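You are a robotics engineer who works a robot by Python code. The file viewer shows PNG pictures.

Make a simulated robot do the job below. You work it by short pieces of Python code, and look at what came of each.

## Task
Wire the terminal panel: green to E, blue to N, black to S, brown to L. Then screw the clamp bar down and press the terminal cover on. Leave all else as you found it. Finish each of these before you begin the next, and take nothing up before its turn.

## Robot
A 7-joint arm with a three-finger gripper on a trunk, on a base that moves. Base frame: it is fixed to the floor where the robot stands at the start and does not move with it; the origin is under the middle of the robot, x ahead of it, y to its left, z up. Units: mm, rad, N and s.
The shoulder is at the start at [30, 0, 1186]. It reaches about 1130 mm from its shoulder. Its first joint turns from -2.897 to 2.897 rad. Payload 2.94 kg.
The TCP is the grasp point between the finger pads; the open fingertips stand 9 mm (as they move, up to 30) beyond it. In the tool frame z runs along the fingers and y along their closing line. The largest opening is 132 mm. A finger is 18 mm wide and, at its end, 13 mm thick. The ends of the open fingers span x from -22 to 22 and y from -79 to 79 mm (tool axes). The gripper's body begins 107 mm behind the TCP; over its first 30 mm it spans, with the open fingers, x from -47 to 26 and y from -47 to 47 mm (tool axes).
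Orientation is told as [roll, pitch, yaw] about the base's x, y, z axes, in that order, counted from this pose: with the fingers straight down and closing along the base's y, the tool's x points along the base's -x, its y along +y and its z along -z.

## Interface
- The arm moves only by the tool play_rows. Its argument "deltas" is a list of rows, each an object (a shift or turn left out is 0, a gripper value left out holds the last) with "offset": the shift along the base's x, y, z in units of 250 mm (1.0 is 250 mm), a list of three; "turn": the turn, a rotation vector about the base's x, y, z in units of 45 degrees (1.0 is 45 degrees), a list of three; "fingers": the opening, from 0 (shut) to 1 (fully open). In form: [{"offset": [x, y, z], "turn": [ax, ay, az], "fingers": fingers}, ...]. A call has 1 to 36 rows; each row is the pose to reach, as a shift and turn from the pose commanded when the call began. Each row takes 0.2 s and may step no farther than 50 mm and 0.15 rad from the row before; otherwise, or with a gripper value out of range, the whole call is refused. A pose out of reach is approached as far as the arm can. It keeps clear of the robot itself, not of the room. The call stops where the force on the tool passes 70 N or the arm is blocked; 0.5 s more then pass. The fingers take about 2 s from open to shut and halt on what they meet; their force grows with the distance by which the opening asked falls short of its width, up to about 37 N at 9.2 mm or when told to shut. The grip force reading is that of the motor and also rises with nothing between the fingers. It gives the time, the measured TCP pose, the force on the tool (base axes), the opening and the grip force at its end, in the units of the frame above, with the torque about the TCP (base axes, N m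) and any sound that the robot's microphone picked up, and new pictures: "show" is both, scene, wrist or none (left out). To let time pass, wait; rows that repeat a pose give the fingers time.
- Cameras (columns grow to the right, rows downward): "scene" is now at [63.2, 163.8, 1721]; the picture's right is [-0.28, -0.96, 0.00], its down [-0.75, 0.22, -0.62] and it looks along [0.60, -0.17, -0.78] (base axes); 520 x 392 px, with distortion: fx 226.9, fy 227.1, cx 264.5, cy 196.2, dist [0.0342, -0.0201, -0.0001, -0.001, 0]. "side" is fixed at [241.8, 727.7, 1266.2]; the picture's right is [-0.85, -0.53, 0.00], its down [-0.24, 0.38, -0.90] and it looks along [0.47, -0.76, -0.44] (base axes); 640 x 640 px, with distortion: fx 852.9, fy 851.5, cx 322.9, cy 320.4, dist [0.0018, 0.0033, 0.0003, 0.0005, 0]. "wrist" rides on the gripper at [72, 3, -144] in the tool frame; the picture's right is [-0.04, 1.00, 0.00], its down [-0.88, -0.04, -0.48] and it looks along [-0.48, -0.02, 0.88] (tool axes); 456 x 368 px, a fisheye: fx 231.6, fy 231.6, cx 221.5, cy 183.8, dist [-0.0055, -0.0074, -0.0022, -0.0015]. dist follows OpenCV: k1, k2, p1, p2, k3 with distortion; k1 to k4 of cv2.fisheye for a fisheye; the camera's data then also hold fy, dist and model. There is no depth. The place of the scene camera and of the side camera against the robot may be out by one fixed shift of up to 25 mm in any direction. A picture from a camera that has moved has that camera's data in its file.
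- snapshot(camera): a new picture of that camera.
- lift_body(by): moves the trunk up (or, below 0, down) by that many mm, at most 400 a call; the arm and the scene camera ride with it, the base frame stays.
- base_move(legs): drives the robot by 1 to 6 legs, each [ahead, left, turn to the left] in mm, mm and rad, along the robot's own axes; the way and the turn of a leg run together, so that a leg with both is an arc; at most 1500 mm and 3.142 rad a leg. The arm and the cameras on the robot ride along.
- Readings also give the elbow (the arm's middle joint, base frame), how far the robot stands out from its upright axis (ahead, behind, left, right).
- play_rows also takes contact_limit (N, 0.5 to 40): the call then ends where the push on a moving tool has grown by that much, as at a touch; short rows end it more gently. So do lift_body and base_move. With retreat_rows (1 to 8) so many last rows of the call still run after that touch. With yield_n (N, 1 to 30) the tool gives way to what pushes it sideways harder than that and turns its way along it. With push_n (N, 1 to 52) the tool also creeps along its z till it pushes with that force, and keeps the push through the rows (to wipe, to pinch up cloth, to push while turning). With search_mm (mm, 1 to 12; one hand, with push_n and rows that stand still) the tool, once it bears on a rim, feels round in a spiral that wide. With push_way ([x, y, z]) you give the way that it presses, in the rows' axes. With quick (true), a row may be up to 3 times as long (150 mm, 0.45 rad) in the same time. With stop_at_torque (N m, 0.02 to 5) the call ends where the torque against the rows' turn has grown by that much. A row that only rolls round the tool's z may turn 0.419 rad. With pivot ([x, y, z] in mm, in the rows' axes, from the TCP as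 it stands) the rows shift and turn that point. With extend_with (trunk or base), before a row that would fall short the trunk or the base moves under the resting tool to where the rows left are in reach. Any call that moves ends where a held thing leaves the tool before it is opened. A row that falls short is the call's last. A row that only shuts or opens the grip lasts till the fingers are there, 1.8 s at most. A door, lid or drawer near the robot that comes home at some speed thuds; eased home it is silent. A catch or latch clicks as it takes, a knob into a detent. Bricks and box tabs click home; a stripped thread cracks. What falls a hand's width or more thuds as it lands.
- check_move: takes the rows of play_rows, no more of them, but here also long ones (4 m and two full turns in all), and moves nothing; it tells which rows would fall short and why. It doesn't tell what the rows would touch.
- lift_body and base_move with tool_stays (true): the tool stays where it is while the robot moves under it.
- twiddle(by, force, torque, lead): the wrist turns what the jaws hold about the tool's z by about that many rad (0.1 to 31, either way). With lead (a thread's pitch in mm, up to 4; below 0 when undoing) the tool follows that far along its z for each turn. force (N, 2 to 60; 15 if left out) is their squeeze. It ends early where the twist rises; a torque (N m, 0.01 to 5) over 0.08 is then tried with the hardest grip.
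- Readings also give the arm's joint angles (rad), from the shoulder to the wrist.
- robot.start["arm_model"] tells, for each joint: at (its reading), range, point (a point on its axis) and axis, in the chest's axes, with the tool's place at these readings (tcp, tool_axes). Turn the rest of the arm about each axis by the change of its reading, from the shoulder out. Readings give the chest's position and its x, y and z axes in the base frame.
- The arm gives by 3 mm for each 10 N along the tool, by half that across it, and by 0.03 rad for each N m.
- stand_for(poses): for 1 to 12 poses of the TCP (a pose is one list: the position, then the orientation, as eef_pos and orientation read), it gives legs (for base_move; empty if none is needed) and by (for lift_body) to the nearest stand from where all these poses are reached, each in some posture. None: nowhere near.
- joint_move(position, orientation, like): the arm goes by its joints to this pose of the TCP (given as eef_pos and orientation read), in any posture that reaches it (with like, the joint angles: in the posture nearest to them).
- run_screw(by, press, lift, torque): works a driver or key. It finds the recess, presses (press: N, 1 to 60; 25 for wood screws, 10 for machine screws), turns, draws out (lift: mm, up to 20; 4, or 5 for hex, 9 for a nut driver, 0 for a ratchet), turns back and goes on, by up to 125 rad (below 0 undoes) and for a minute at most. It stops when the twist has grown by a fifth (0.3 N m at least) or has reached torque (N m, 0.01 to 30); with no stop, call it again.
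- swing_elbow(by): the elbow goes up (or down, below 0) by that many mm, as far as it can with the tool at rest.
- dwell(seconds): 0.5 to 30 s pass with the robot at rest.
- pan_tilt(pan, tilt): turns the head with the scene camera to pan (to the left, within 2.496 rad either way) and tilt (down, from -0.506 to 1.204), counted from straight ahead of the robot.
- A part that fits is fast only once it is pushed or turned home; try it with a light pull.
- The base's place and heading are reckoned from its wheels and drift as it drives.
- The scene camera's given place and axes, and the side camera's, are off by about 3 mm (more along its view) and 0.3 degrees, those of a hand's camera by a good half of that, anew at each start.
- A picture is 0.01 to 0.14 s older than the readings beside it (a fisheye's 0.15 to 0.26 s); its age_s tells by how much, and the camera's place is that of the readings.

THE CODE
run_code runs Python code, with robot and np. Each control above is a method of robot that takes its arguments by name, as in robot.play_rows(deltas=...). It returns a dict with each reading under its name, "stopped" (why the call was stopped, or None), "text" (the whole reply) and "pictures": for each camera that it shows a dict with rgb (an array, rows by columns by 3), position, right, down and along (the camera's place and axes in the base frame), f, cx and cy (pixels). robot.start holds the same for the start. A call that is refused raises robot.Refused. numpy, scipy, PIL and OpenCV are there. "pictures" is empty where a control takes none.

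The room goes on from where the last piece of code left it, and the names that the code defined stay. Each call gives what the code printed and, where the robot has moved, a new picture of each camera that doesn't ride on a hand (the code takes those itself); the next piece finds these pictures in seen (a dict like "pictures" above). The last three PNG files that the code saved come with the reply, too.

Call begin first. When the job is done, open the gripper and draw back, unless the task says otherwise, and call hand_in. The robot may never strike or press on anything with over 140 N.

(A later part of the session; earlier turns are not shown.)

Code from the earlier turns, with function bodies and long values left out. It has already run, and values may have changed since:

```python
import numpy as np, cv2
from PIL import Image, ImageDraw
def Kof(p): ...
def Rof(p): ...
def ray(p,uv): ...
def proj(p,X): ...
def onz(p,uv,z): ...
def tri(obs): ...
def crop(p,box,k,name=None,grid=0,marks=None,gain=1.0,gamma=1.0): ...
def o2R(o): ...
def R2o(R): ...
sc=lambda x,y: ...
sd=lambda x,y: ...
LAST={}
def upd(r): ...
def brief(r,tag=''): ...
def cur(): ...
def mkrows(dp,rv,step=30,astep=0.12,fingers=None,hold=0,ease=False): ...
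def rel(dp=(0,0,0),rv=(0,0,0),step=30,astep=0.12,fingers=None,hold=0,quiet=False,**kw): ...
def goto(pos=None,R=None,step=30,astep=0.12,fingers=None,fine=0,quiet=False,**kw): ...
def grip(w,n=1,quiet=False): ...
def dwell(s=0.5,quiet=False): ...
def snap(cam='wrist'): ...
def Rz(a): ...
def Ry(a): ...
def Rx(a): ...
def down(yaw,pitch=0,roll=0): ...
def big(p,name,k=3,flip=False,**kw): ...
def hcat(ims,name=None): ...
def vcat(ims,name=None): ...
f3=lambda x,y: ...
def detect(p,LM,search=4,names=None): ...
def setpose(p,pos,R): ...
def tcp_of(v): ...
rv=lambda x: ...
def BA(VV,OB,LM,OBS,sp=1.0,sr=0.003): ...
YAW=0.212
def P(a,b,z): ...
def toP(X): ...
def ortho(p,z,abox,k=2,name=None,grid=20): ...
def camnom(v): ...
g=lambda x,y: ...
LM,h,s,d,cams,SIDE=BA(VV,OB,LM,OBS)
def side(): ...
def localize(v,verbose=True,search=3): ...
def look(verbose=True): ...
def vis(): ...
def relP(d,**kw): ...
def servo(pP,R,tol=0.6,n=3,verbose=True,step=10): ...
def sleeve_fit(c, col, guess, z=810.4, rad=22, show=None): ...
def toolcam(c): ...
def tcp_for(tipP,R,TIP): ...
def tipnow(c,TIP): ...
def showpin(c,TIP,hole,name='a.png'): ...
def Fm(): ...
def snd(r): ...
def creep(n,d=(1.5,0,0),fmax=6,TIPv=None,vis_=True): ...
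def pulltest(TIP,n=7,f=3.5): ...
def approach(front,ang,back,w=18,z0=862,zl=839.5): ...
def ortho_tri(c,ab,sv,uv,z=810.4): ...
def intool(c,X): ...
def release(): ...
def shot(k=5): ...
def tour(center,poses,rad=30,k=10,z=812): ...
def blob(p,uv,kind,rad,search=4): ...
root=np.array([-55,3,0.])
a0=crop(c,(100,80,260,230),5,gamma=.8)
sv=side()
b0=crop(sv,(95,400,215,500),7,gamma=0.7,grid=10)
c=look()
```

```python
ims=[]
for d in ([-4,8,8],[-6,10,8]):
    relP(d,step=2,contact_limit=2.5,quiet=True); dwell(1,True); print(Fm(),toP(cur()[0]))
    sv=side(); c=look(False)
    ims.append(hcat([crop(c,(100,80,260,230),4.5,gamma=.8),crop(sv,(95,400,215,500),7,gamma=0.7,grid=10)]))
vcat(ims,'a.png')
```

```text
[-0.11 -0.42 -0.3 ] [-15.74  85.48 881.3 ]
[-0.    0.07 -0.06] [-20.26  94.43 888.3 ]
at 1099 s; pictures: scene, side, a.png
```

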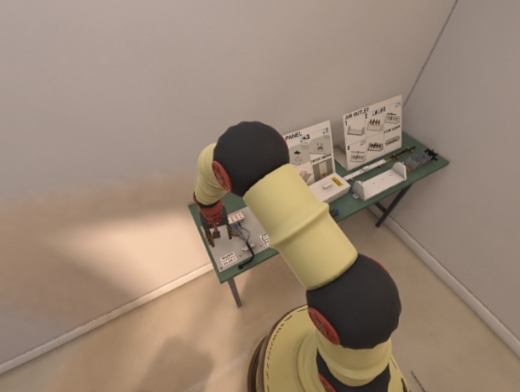

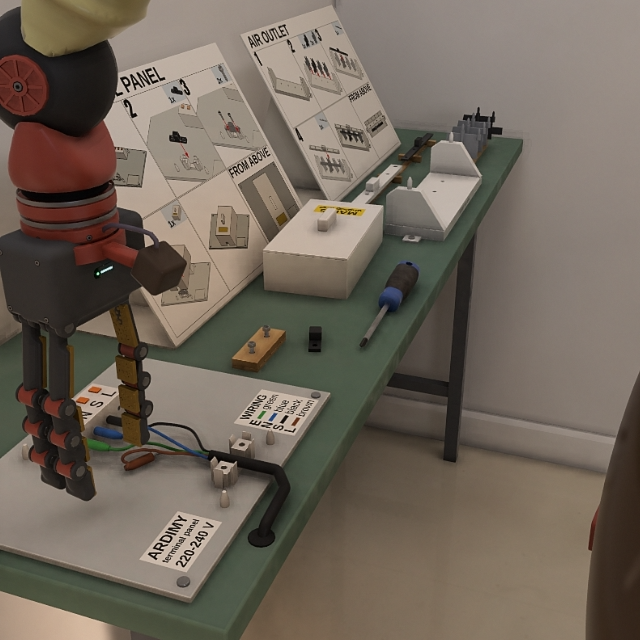

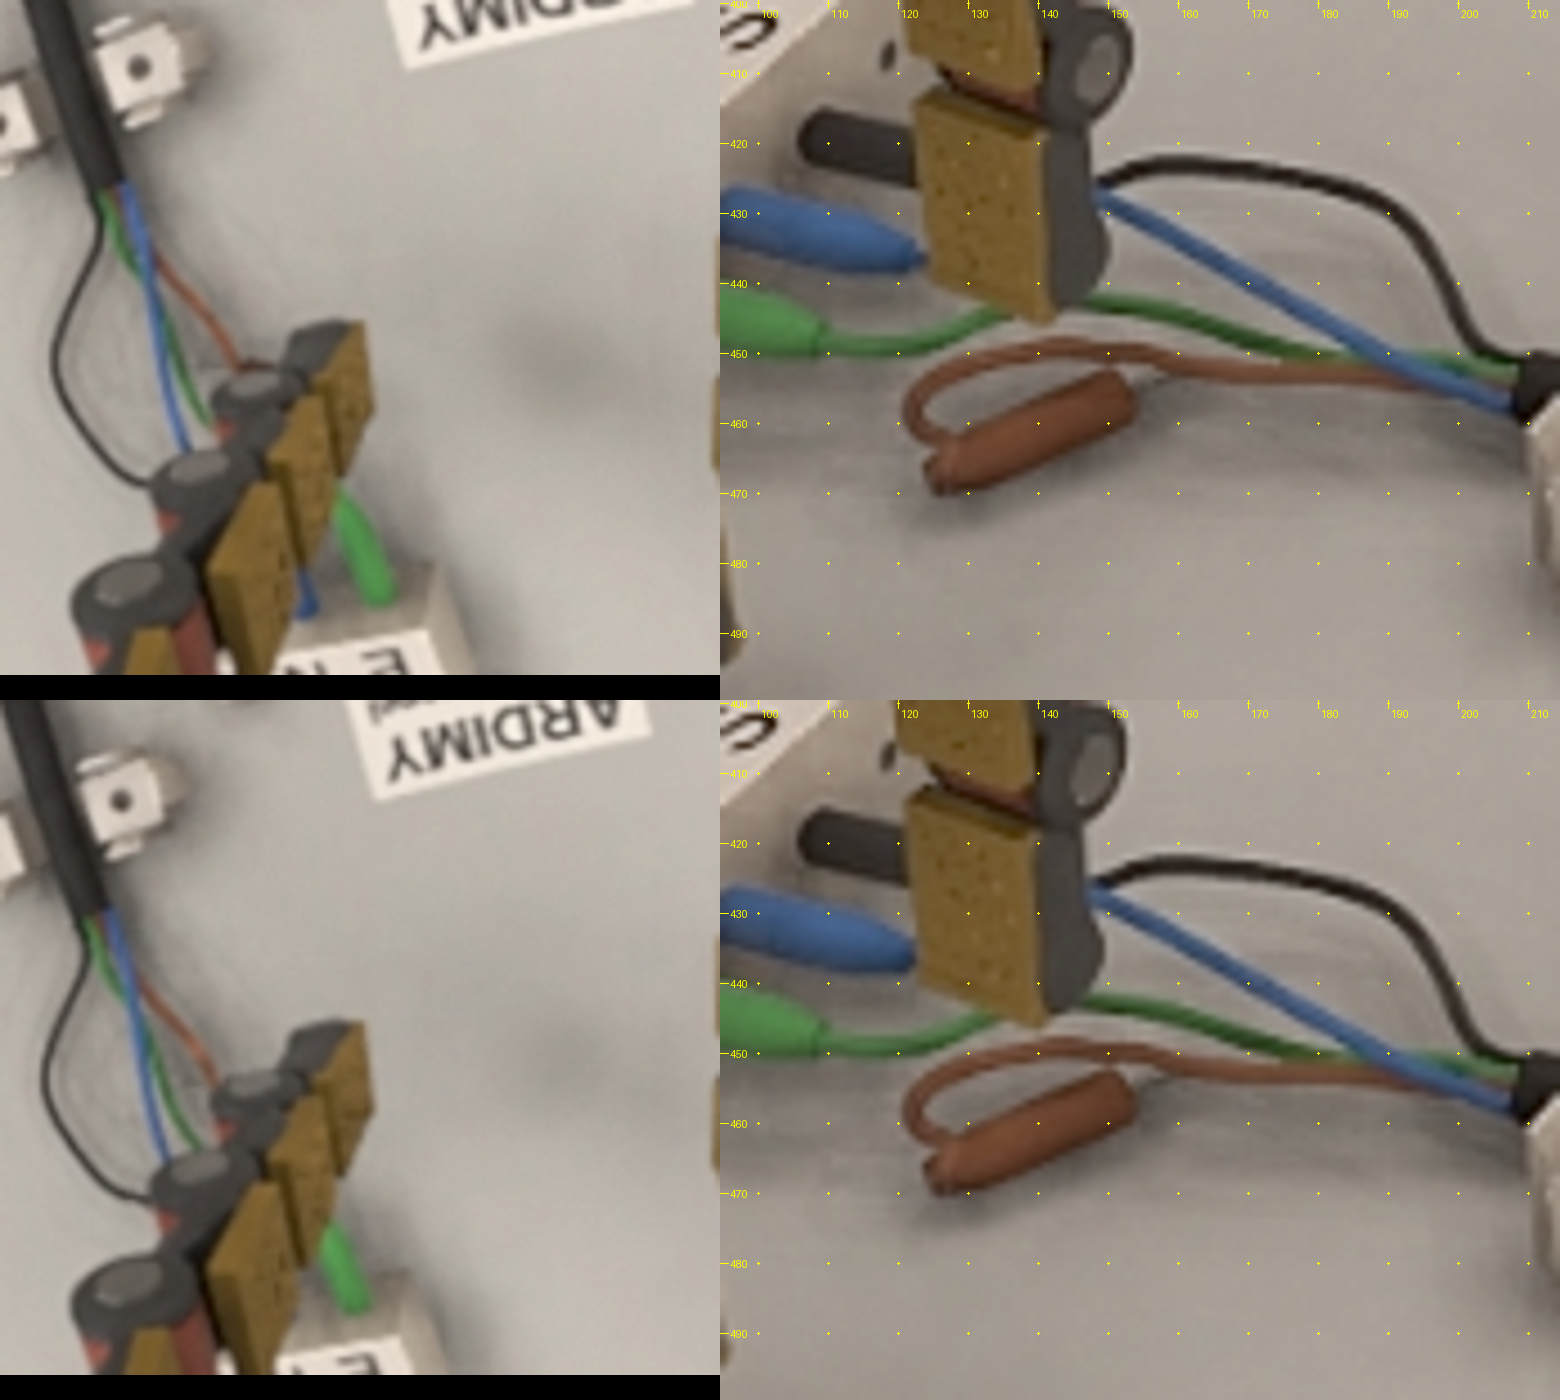

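```python
grip(90,1,True)
TV=tour(None,[((20,34,888),0,0),((-10,55,885),1.5,0),((-10,15,885),-1.3,0)])
goto(P(-10,30,930),down(YAW),quiet=True); sv=side()
hcat([ortho(v,818,(-45,30,0,60),10,grid=5) for v in TV],'a.png')
crop(sv,(100,415,190,485),16,'b.png',gamma=0.7,grid=5)
```

```text
at 1118 s; pictures: scene, side, a.png, b.png
```

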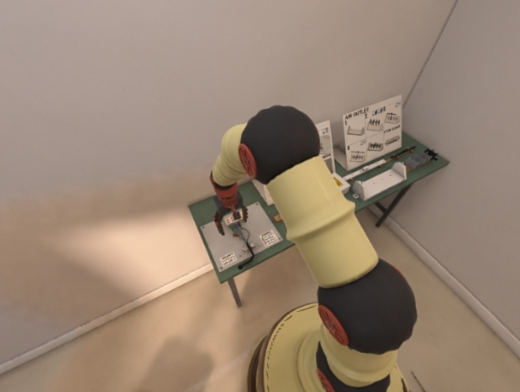

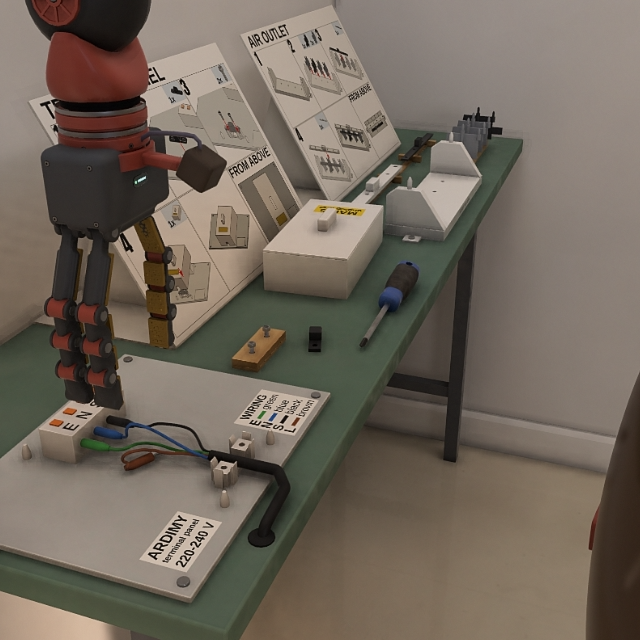

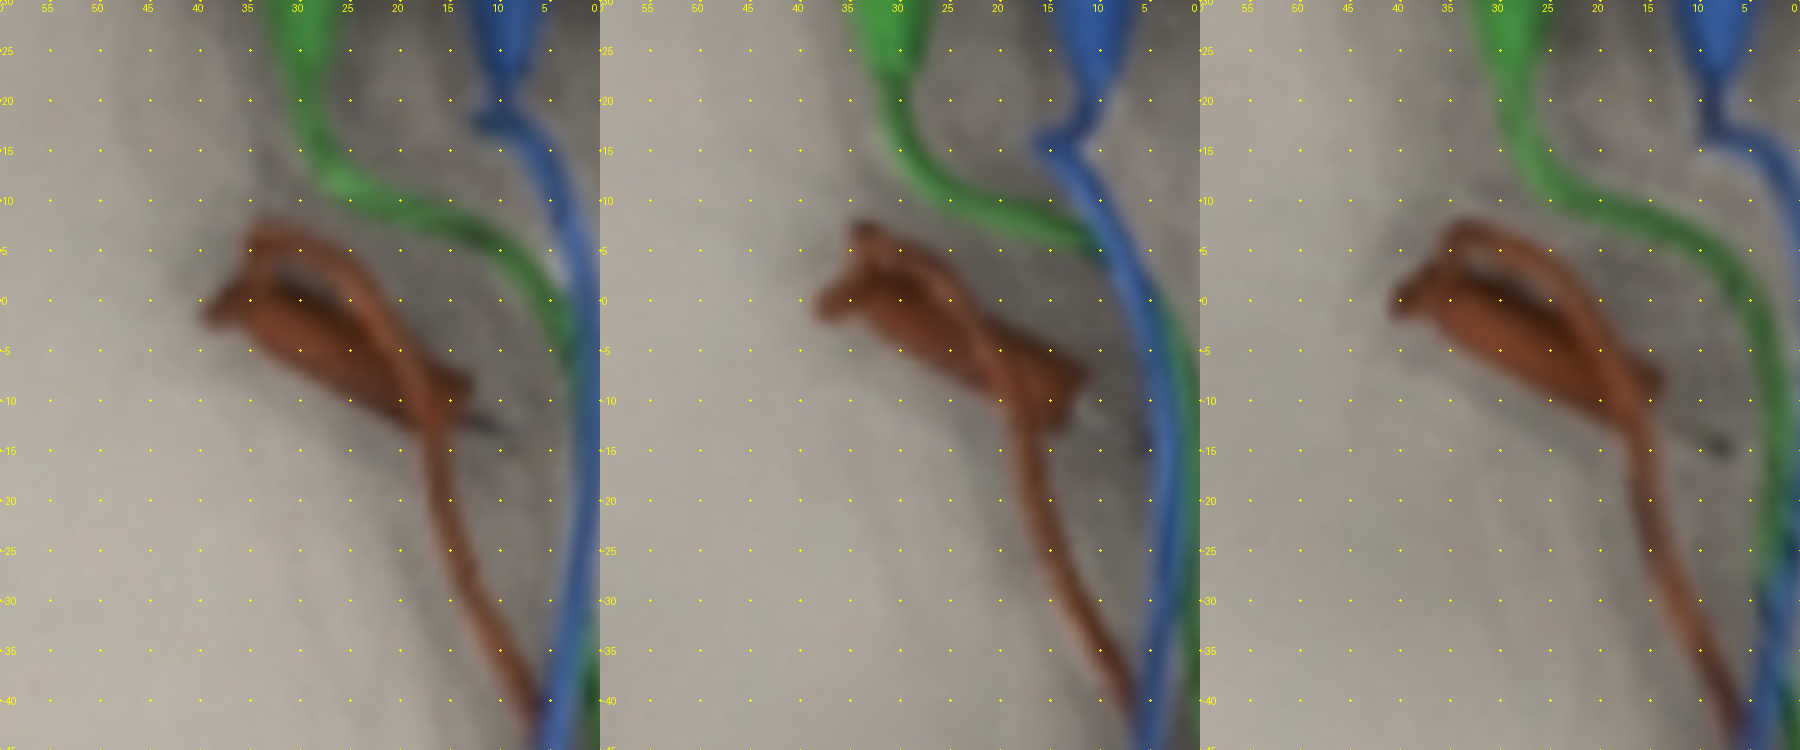

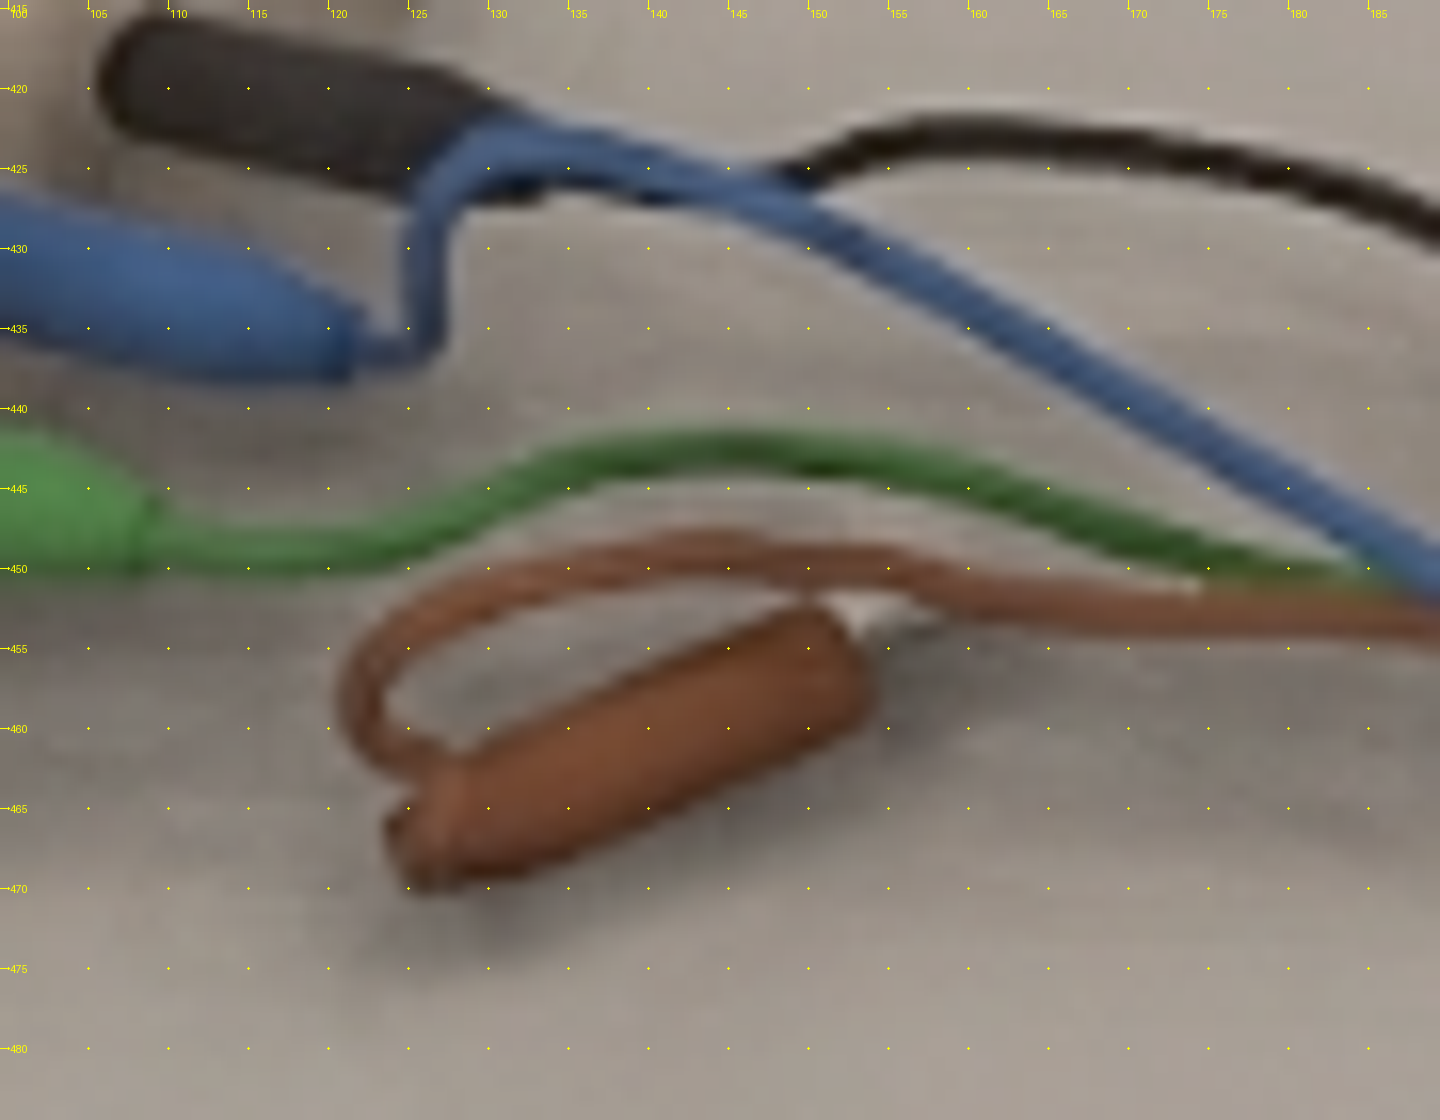

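```python
def tri_o(obs,z):
    X,res=tri([(v,proj(v,P(a,b,z))) if v is not SIDE else (v,(a,b)) for v,a,b in obs]); return toP(X),np.abs(res).max()
print('wire',tri_o([(TV[0],-28,13.8),(SIDE,172,452.7)],818), tri_o([(TV[0],-26,14.5),(SIDE,169,452.5)],818),tri_o([(TV[0],-24,15),(SIDE,167,452.3)],818))
print('front',tri_o([(TV[0],-10.3,14),(TV[1],-10,12.5),(TV[2],-10.7,14.7),(SIDE,151.5,456.5)],818))
print('tail',tri_o([(TV[0],-1,38),(TV[1],-0.5,37),(TV[2],0,39.5),(SIDE,126,467.5)],818))
hd=0.36; Rs=down(YAW+hd); nrm=np.array([-np.sin(hd),np.cos(hd)])
G=np.array([-28.5,10.0])+7.5*nrm
grip(15,1,True)
goto(P(G[0],G[1],868),Rs,quiet=True); dwell(.5,True); c=servo((G[0],G[1],868),Rs,tol=0.8,n=2)
relP([0,0,-14],step=2,contact_limit=2.5); dwell(.5); c=look(); sv=side()
hcat([crop(c,(150,80,290,230),6,gamma=.8),crop(sv,(105,400,225,510),8,gamma=0.7,grid=10)],'a.png')
```

```text
wire (array([-29.33,  13.13, 818.68]), np.float64(1.7)) (array([-27.16,  13.99, 818.99]), np.float64(1.4)) (array([-25.3 ,  14.44, 819.05]), np.float64(1.6))
front (array([ -9.64,  13.04, 810.4 ]), np.float64(0.8))
tail (array([  0.29,  38.25, 812.87]), np.float64(0.4))
servo n 12 at [-31.89  17.06 867.58] err [-0.75  0.04 -0.42] rot err [ 0.8 -5.8 -6.7] iters 2
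 t 1128.7 pos [672.0, 273.2, 853.6] ori [0.002, 0.004, 0.578] F [0.8, 0.0, 0.2] T [0.04, 0.02, 0.01] w 14.3 gf 0.0 stop None ["joints allow a turn about the tool's z of: [3.316, -2.618]"]
 t 1129.3 pos [671.6, 273.2, 853.2] ori [0.002, 0.004, 0.578] F [-0.2, -0.4, -0.9] T [0.0, 0.0, -0.01] w 14.3 gf 0.0 stop None ['mean force: [-0.09, -0.05, 0.22]']
loc n 11 tcp(panel) [-31.29  16.18 853.89] ori [  1.5   6.7 366.3] corr [-0.37 -0.48 -0.61 -1.18  2.81  0.33] vs read [-0.21  0.54  0.69]
at 1130 s; pictures: scene, side, a.png
```

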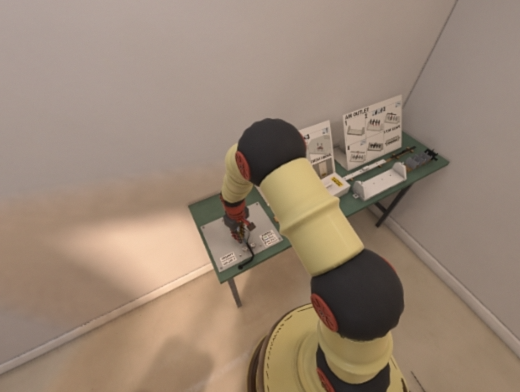

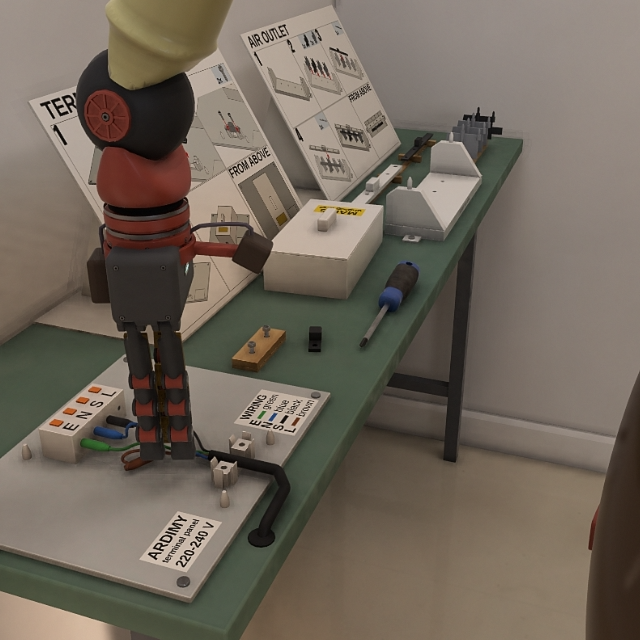

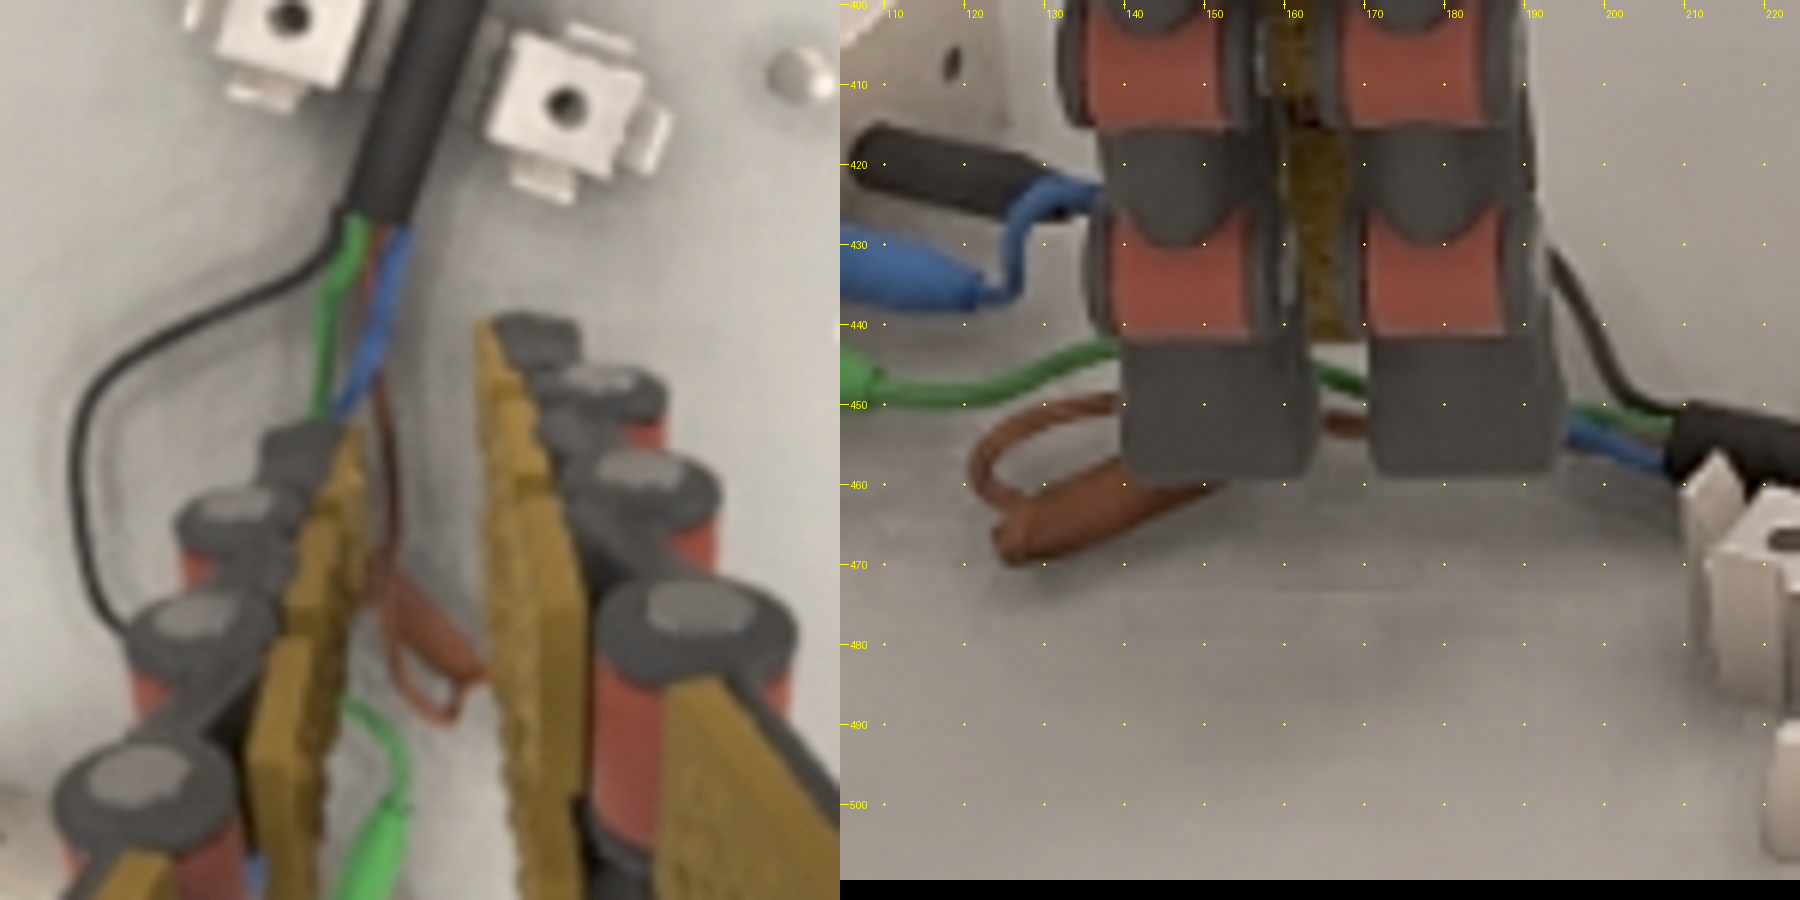

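```python
relP([0,0,-11],step=1.5,contact_limit=2.5,quiet=True); print(Fm())
relP([0,10,0],step=2,contact_limit=2.5,quiet=True); print(Fm())
rel(Rz(YAW)@np.array([-14,14,0.]),[0,0,0.55],step=2,astep=0.06,contact_limit=2.5); print(Fm())
c=look(); sv=side(); a=hcat([crop(c,(150,80,290,230),5,gamma=.8),crop(sv,(105,420,245,530),7,gamma=0.7,grid=10)],'a.png')
```

```text
[-0.41 -0.12  0.67]
[ 0.42 -0.42  0.16]
 t 1139.8 pos [652.6, 292.9, 841.4] ori [0.001, 0.001, 1.128] F [-0.4, -0.6, 0.2] T [-0.02, 0.0, -0.01] w 14.3 gf 0.2 stop None ["joints allow a turn about the tool's z of: [3.84, -2.094]"]
[-0.4  -0.76  1.13]
loc n 11 tcp(panel) [-45.36  39.06 842.41] ori [  1.1   2.2 913.5] corr [ 0.01 -1.69 -0.09 -0.87  1.11 -0.77] vs read [0.25 0.14 1.01]
at 1140 s; pictures: scene, side, a.png
```

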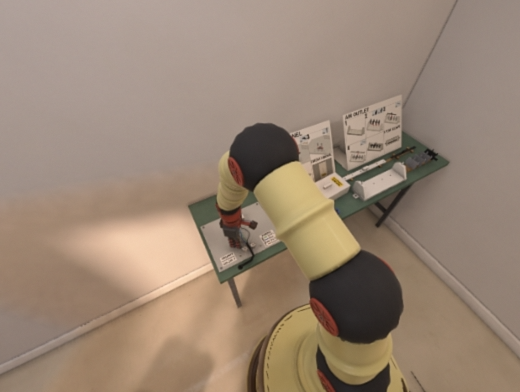

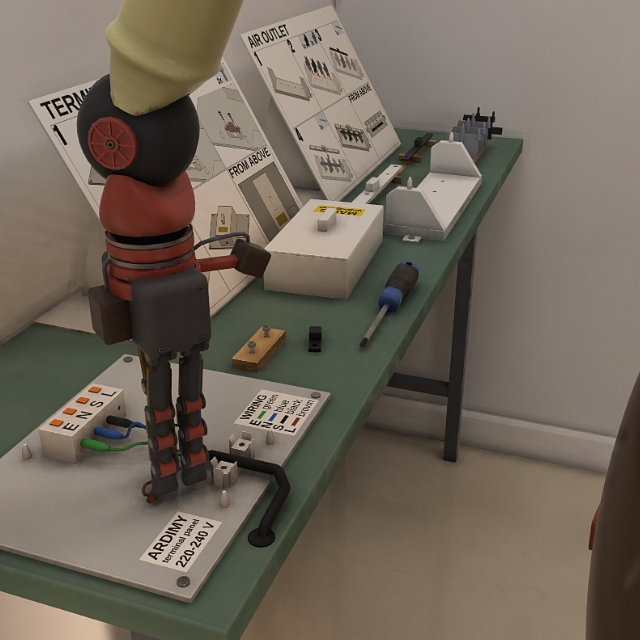

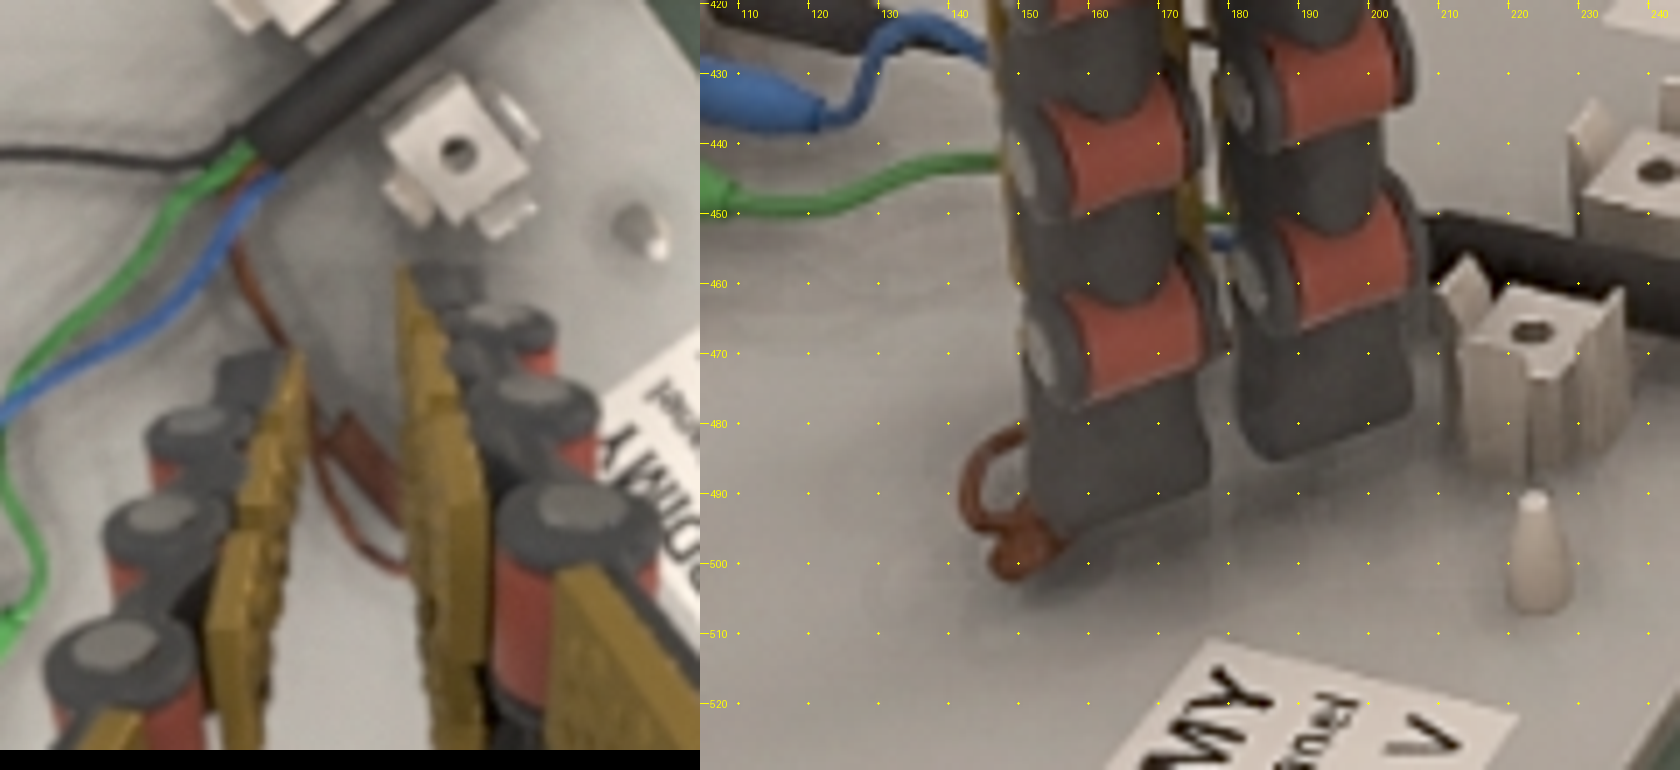

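```python
dwell(5,True)
relP([0,0,24],step=3,quiet=True); grip(50,1,True)
goto(P(-30,52,866),down(YAW+1.2),quiet=True); dwell(6,True)
c=look(); 
goto(P(-10,45,900),down(YAW+0.2),quiet=True); dwell(6,True); c2=look(); sv=side()
hcat([ortho(c,811,(-60,10,5,80),9,grid=5),ortho(c2,811,(-60,10,5,80),9,grid=5),crop(sv,(115,445,195,515),8,gamma=0.7,grid=5)],'a.png')
```

```text
loc n 8 tcp(panel) [-29.58  51.77 866.73] ori [  -4.6    1.6 1200.5] corr [-0.61 -0.03  0.14 -0.17 -0.05 -0.89] vs read [ 0.2  -0.32  0.03]
loc n 10 tcp(panel) [-10.4   44.27 898.33] ori [ -1.4  -2.8 197.4] corr [ 1.45  0.13 -0.27  0.12  0.33 -0.53] vs read [0.86 0.67 0.03]
at 1164 s; pictures: scene, side, a.png
```

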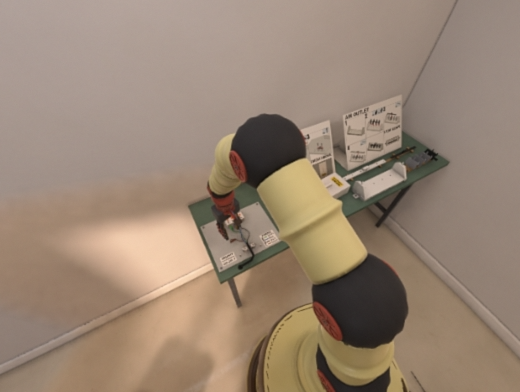

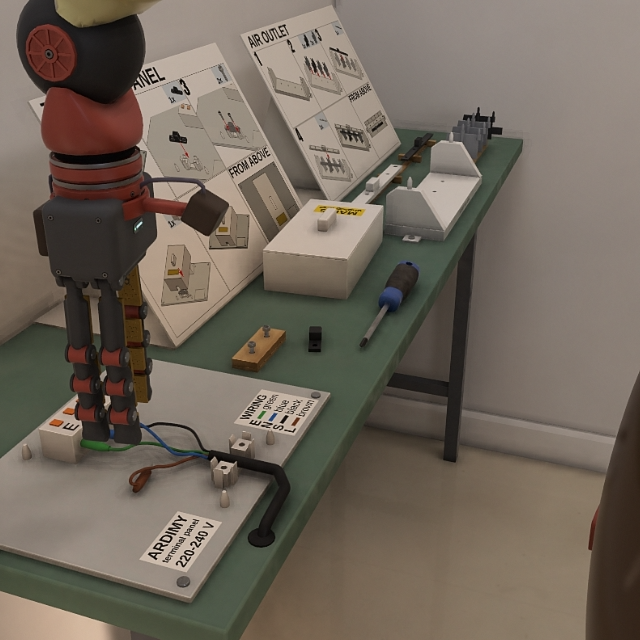

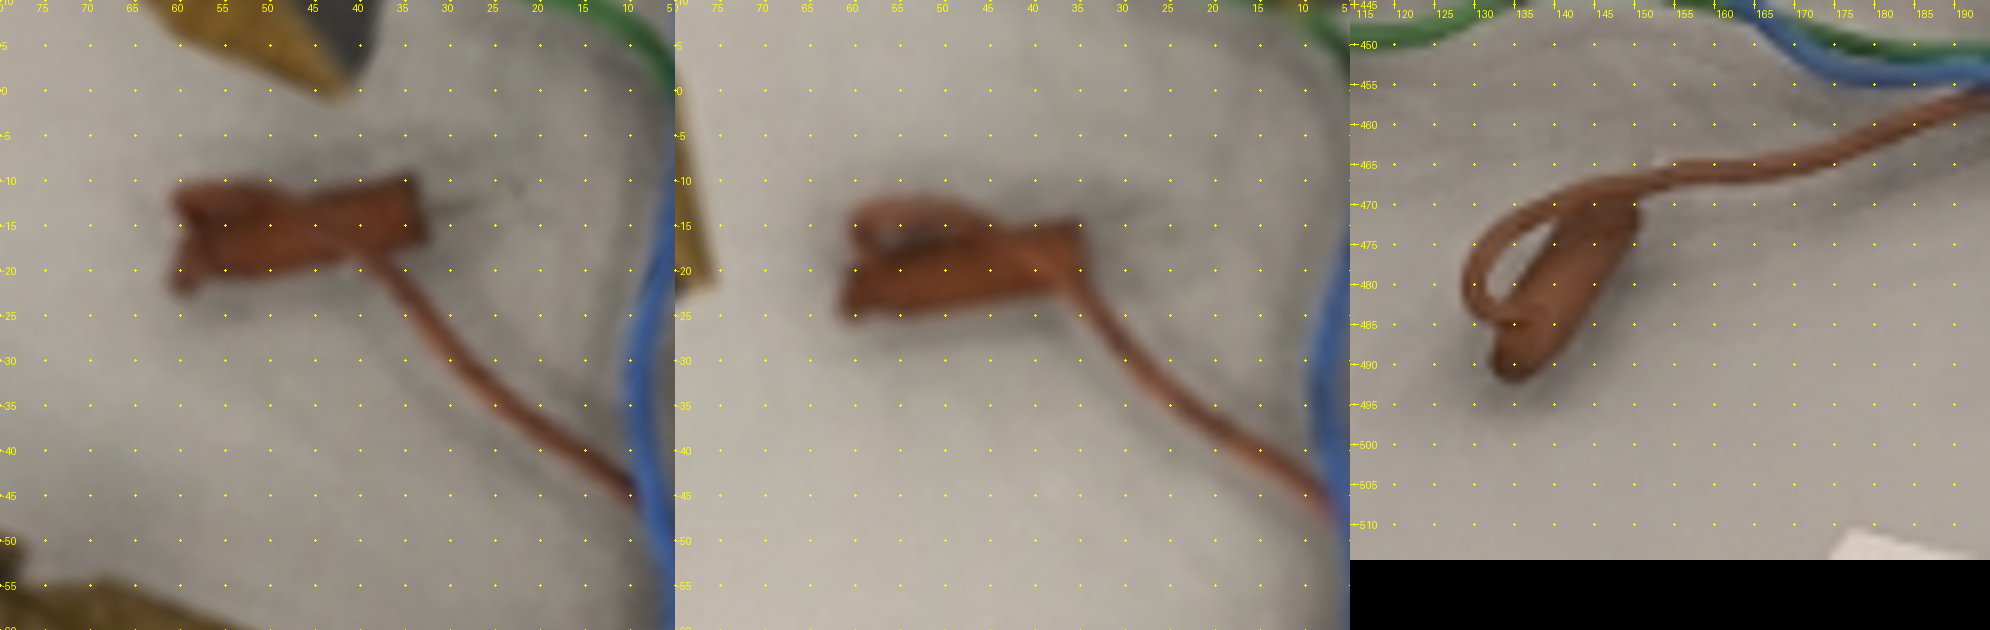

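```python
def brown(c,hd0,center=(-22,48),rad=36,z=810.6,name=None):
    k=5; box=(center[0]-rad,center[0]+rad,center[1]-rad,center[1]+rad)
    I=ortho(c,z,box,k,grid=0); im=cv2.GaussianBlur(np.array(I).astype(float),(0,0),1.5)
    m=((im[...,0]>1.5*im[...,1])&(im[...,2]>0.52*im[...,1])&(im[...,0]>30)).astype(np.uint8)
    mo=cv2.morphologyEx(m,cv2.MORPH_OPEN,cv2.getStructuringElement(cv2.MORPH_ELLIPSE,(int(5.2*k)|1,)*2))
    n,lab=cv2.connectedComponents(mo)
    if n<2: return None
    j=1+np.argmax([(lab==i).sum() for i in range(1,n)])
    yy,xx=np.nonzero(lab==j); Q=np.c_[box[1]-yy/k,box[3]-xx/k]; mu=Q.mean(0)
    u=np.linalg.svd(Q-mu,full_matrices=False)[2][0]
    if u@[np.cos(hd0),np.sin(hd0)]<0: u=-u
    t=(Q-mu)@u; nn=np.array([-u[1],u[0]]); wd=(Q-mu)@nn
    f=mu+u*(t.max()-0.8)+nn*wd[t>t.max()-4].mean()
    if name:
        d=ImageDraw.Draw(I); xy=lambda q:((box[3]-q[1])*k,(box[1]-q[0])*k)
        d.line([xy(f),xy(f-28*u)],fill=(0,255,255)); I=I.resize((I.width*2,I.height*2),Image.BICUBIC); I.save(name)
    return f,np.arctan2(u[1],u[0]),t.max()-t.min()
goto(P(-18,45,862),down(YAW-1.4),quiet=True); dwell(10,True)
c=look(); print(brown(c,-1.4)); dwell(6,True); c=look(); B=brown(c,-1.4,name='a.png'); print(B)
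ortho(c,810.6,(-50,5,15,75),12,'b.png',grid=5)
```

```text
loc n 4 tcp(panel) [-17.19  46.34 864.47] ori [   -0.8    -0.6 -1393.1] corr [-0.03  0.08  0.32  0.37 -0.03  0.45] vs read [ 0.3  -0.14 -0.03]
(array([-22.1 ,  32.32]), np.float64(-1.6944995017352078), np.float64(28.007085629543795))
loc n 4 tcp(panel) [-17.2   46.31 864.4 ] ori [   -0.9    -0.7 -1393.1] corr [-0.04  0.04  0.26  0.2   0.12  0.54] vs read [ 0.29 -0.17 -0.1 ]
(array([-21.84,  32.1 ]), np.float64(-1.6769200215027538), np.float64(28.088485104826255))
at 1187 s; pictures: scene, side, a.png, b.png
```

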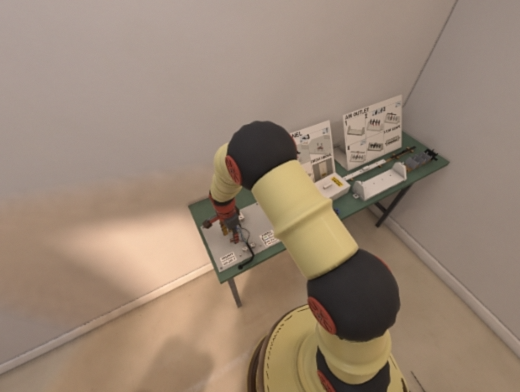

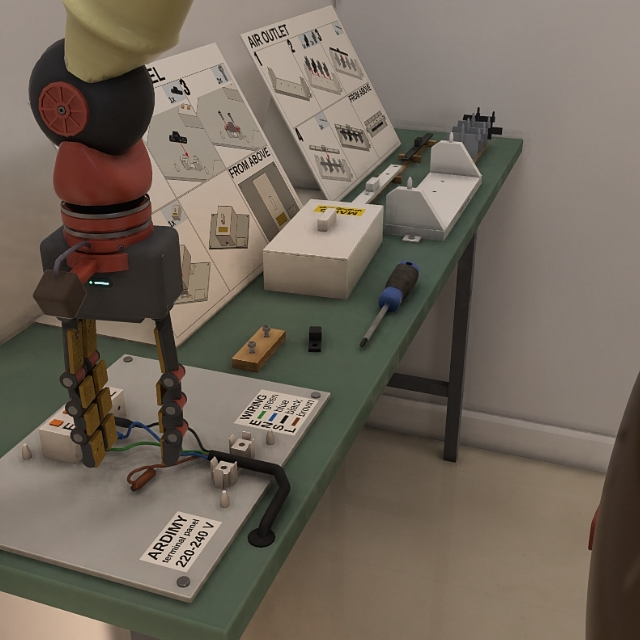

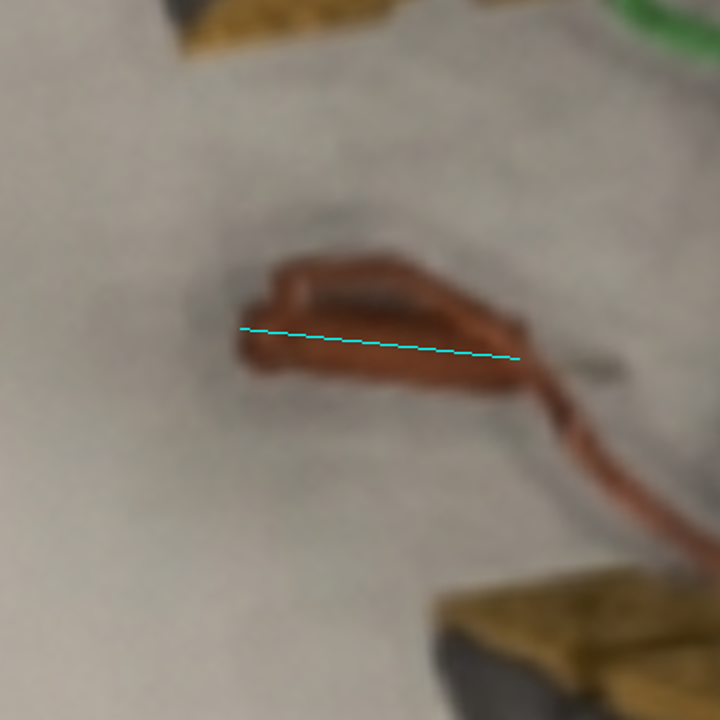

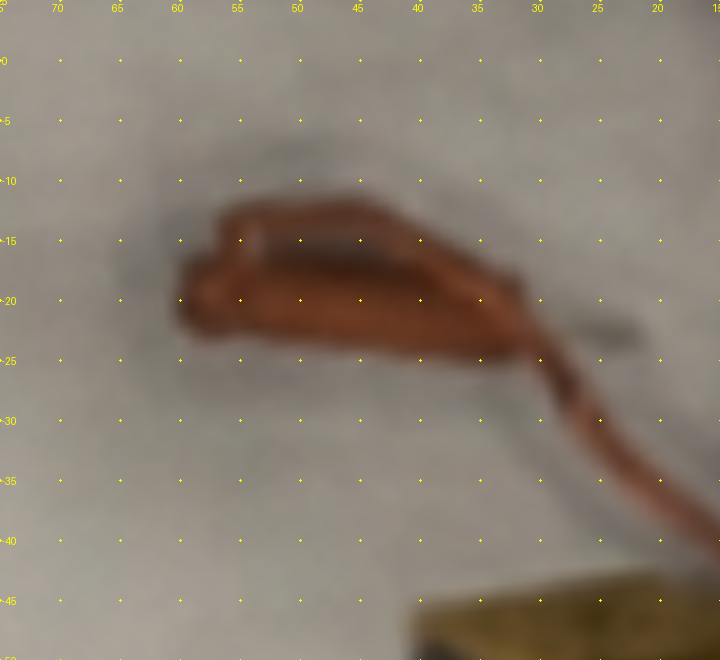

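```python
f,hd,_=B; hd=-1.66; f=np.array([-21.6,32.1])
nl=np.array([-np.sin(hd),np.cos(hd)])
goto(P(-18,52,866),down(YAW+hd+np.pi-1.6),quiet=True)
c=approach(f+1.5*nl,hd+np.pi,-26.5,w=24,z0=860,zl=848)
print(brown(c,hd))
r=relP([0,0,-16],step=1,contact_limit=3); dwell(.5,True)
c=look(); a0=crop(c,(170,90,270,220),7,gamma=.8)
hcat([a0],'a.png')
```

```text
servo n 9 at [-17.87  57.82 860.18] err [-0.43 -0.52  0.18] rot err [-0.4 -3.2  2.7] iters 1
servo n 9 at [-17.26  58.6  847.7 ] err [ 0.19  0.26 -0.3 ] rot err [ 2.2 -4.9  2.7] iters 2
(array([-22.49,  34.89]), np.float64(-1.7414723813529056), np.float64(21.99951976968833))
 t 1208.3 pos [676.2, 318.2, 835.6] ori [0.003, 0.002, 1.691] F [0.2, -0.4, -1.0] T [0.01, 0.0, -0.04] w 23.2 gf 0.0 stop stopped in row 16: the force on the tool changed by as much as was asked; the commanded pose now lies on the row's line, as far along as the tool got ["joints allow a turn about the tool's z of: [4.363, -1.571]", "stopped in row 16: the force on the tool changed by as much as was asked; the commanded pose now lies on the row's line, as far along as the tool got"]
loc n 9 tcp(panel) [-16.56  59.17 835.52] ori [   4.7    0.4 1478.8] corr [ 0.07  1.29 -0.66  0.63 -0.49  0.02] vs read [0.3  0.25 0.12]
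at 1209 s; pictures: scene, side, a.png
```

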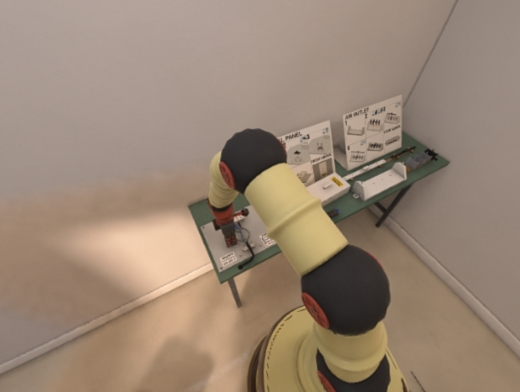

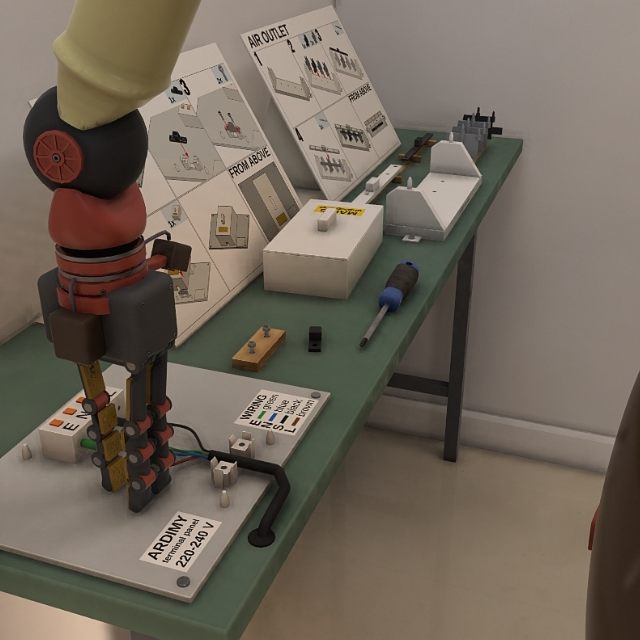

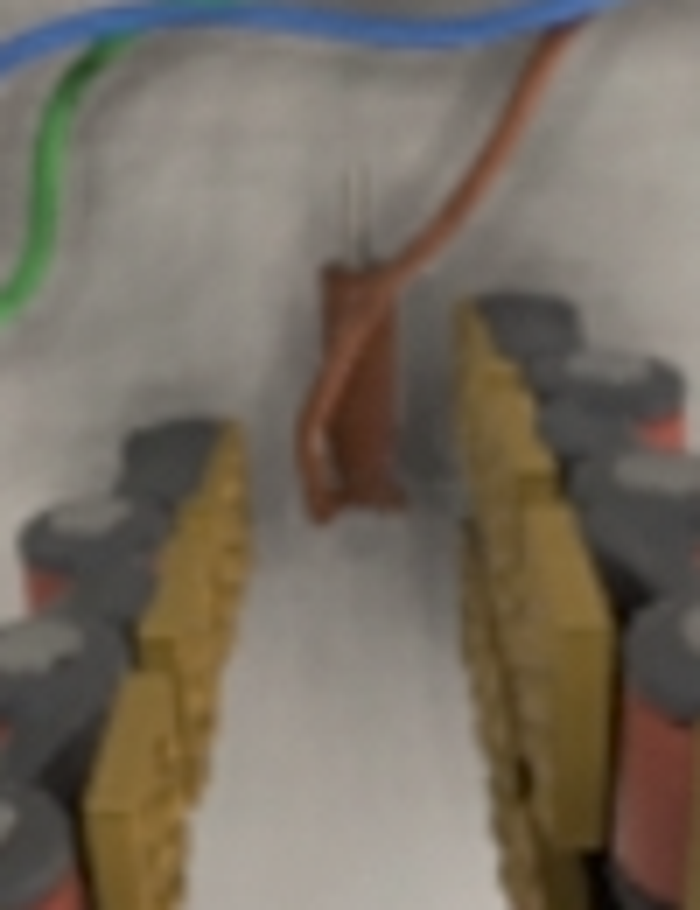

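```python
grip(3,1); relP([0,0,2.5],quiet=True)
relP([-8,5,0],step=1.5,quiet=True); print(Fm())
for i in range(15):
    p,R=cur(); piv=R@np.array([9,-6,24.])
    rel([0,0,0],[0,0,-0.2],astep=0.05,quiet=True,pivot=piv.tolist())
    for j in range(4):
        F=Fm(); q=toP(cur()[0]); u=q-root; u[2]=0; u/=np.linalg.norm(u); T=np.linalg.norm(F[:2])
        if T>2.2: relP(-1.5*u,quiet=True)
        elif T<0.9 and j<2: relP(1.5*u,quiet=True)
        else: break
    print(q,round(R2o(cur()[1])[2]-YAW,2),F,LAST['grip_width'])
c=look(); sv=side()
hcat([crop(c,(140,70,290,220),6,gamma=.8),crop(sv,(105,440,235,540),8,gamma=0.7,grid=5)],'a.png')
```

```text
t 1212.8 pos [675.9, 318.8, 835.3] ori [0.003, 0.004, 1.691] F [-0.1, 0.2, -0.3] T [0.03, -0.04, -0.01] w 8.6 gf 15.4 stop None ['mean force: [-0.1, -0.08, 0.22]', "joints allow a turn about the tool's z of: [4.363, -1.571]"]
[ 0.12 -0.01  0.  ]
[-21.44  66.15 837.4 ] 1.28 [ 0.29 -0.21 -0.3 ] 8.6
[-17.43  71.01 836.5 ] 1.08 [-0.28 -0.91 -0.17] 7.9
[-14.72  69.82 838.5 ] 0.88 [-0.63 -0.95 -0.71] 7.9
[-12.16  70.29 836.9 ] 0.69 [ 0.03 -1.44 -0.05] 7.9
[-11.69  70.59 836.8 ] 0.48 [-0.47 -1.52 -0.46] 7.9
[-10.34  67.34 836.8 ] 0.28 [-0.27 -0.21 -0.29] 7.9
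[ -5.96  65.37 837.1 ] 0.08 [-1.01 -1.73 -0.25] 7.9
[ -7.39  63.94 838.5 ] -0.12 [-0.95 -1.47 -0.21] 7.9
[ -8.18  60.74 837.8 ] -0.32 [-0.77 -1.07 -0.22] 7.9
[ -8.22  59.62 837.3 ] -0.52 [-0.58 -1.33 -0.09] 7.9
[ -6.59  57.22 838.5 ] -0.71 [-0.62 -0.97 -0.3 ] 7.9
[ -8.2   53.07 837.2 ] -0.92 [-0.06 -1.28  0.17] 7.9
[ -9.53  51.62 837.4 ] -1.11 [-0.44 -1.99 -0.31] 7.9
[-13.7   48.42 836.7 ] -1.32 [ 0.08 -0.01 -0.01] 7.9
[-15.58  47.29 835.7 ] -1.51 [-0.69 -1.6  -0.19] 7.9
loc n 6 tcp(panel) [-15.37  44.98 836.23] ori [   -0.1     0.2 -1512. ] corr [-0.82 -0.31 -0.48  0.6   0.45 -0.87] vs read [ 0.21 -2.31  0.53]
at 1257 s; pictures: scene, side, a.png
```

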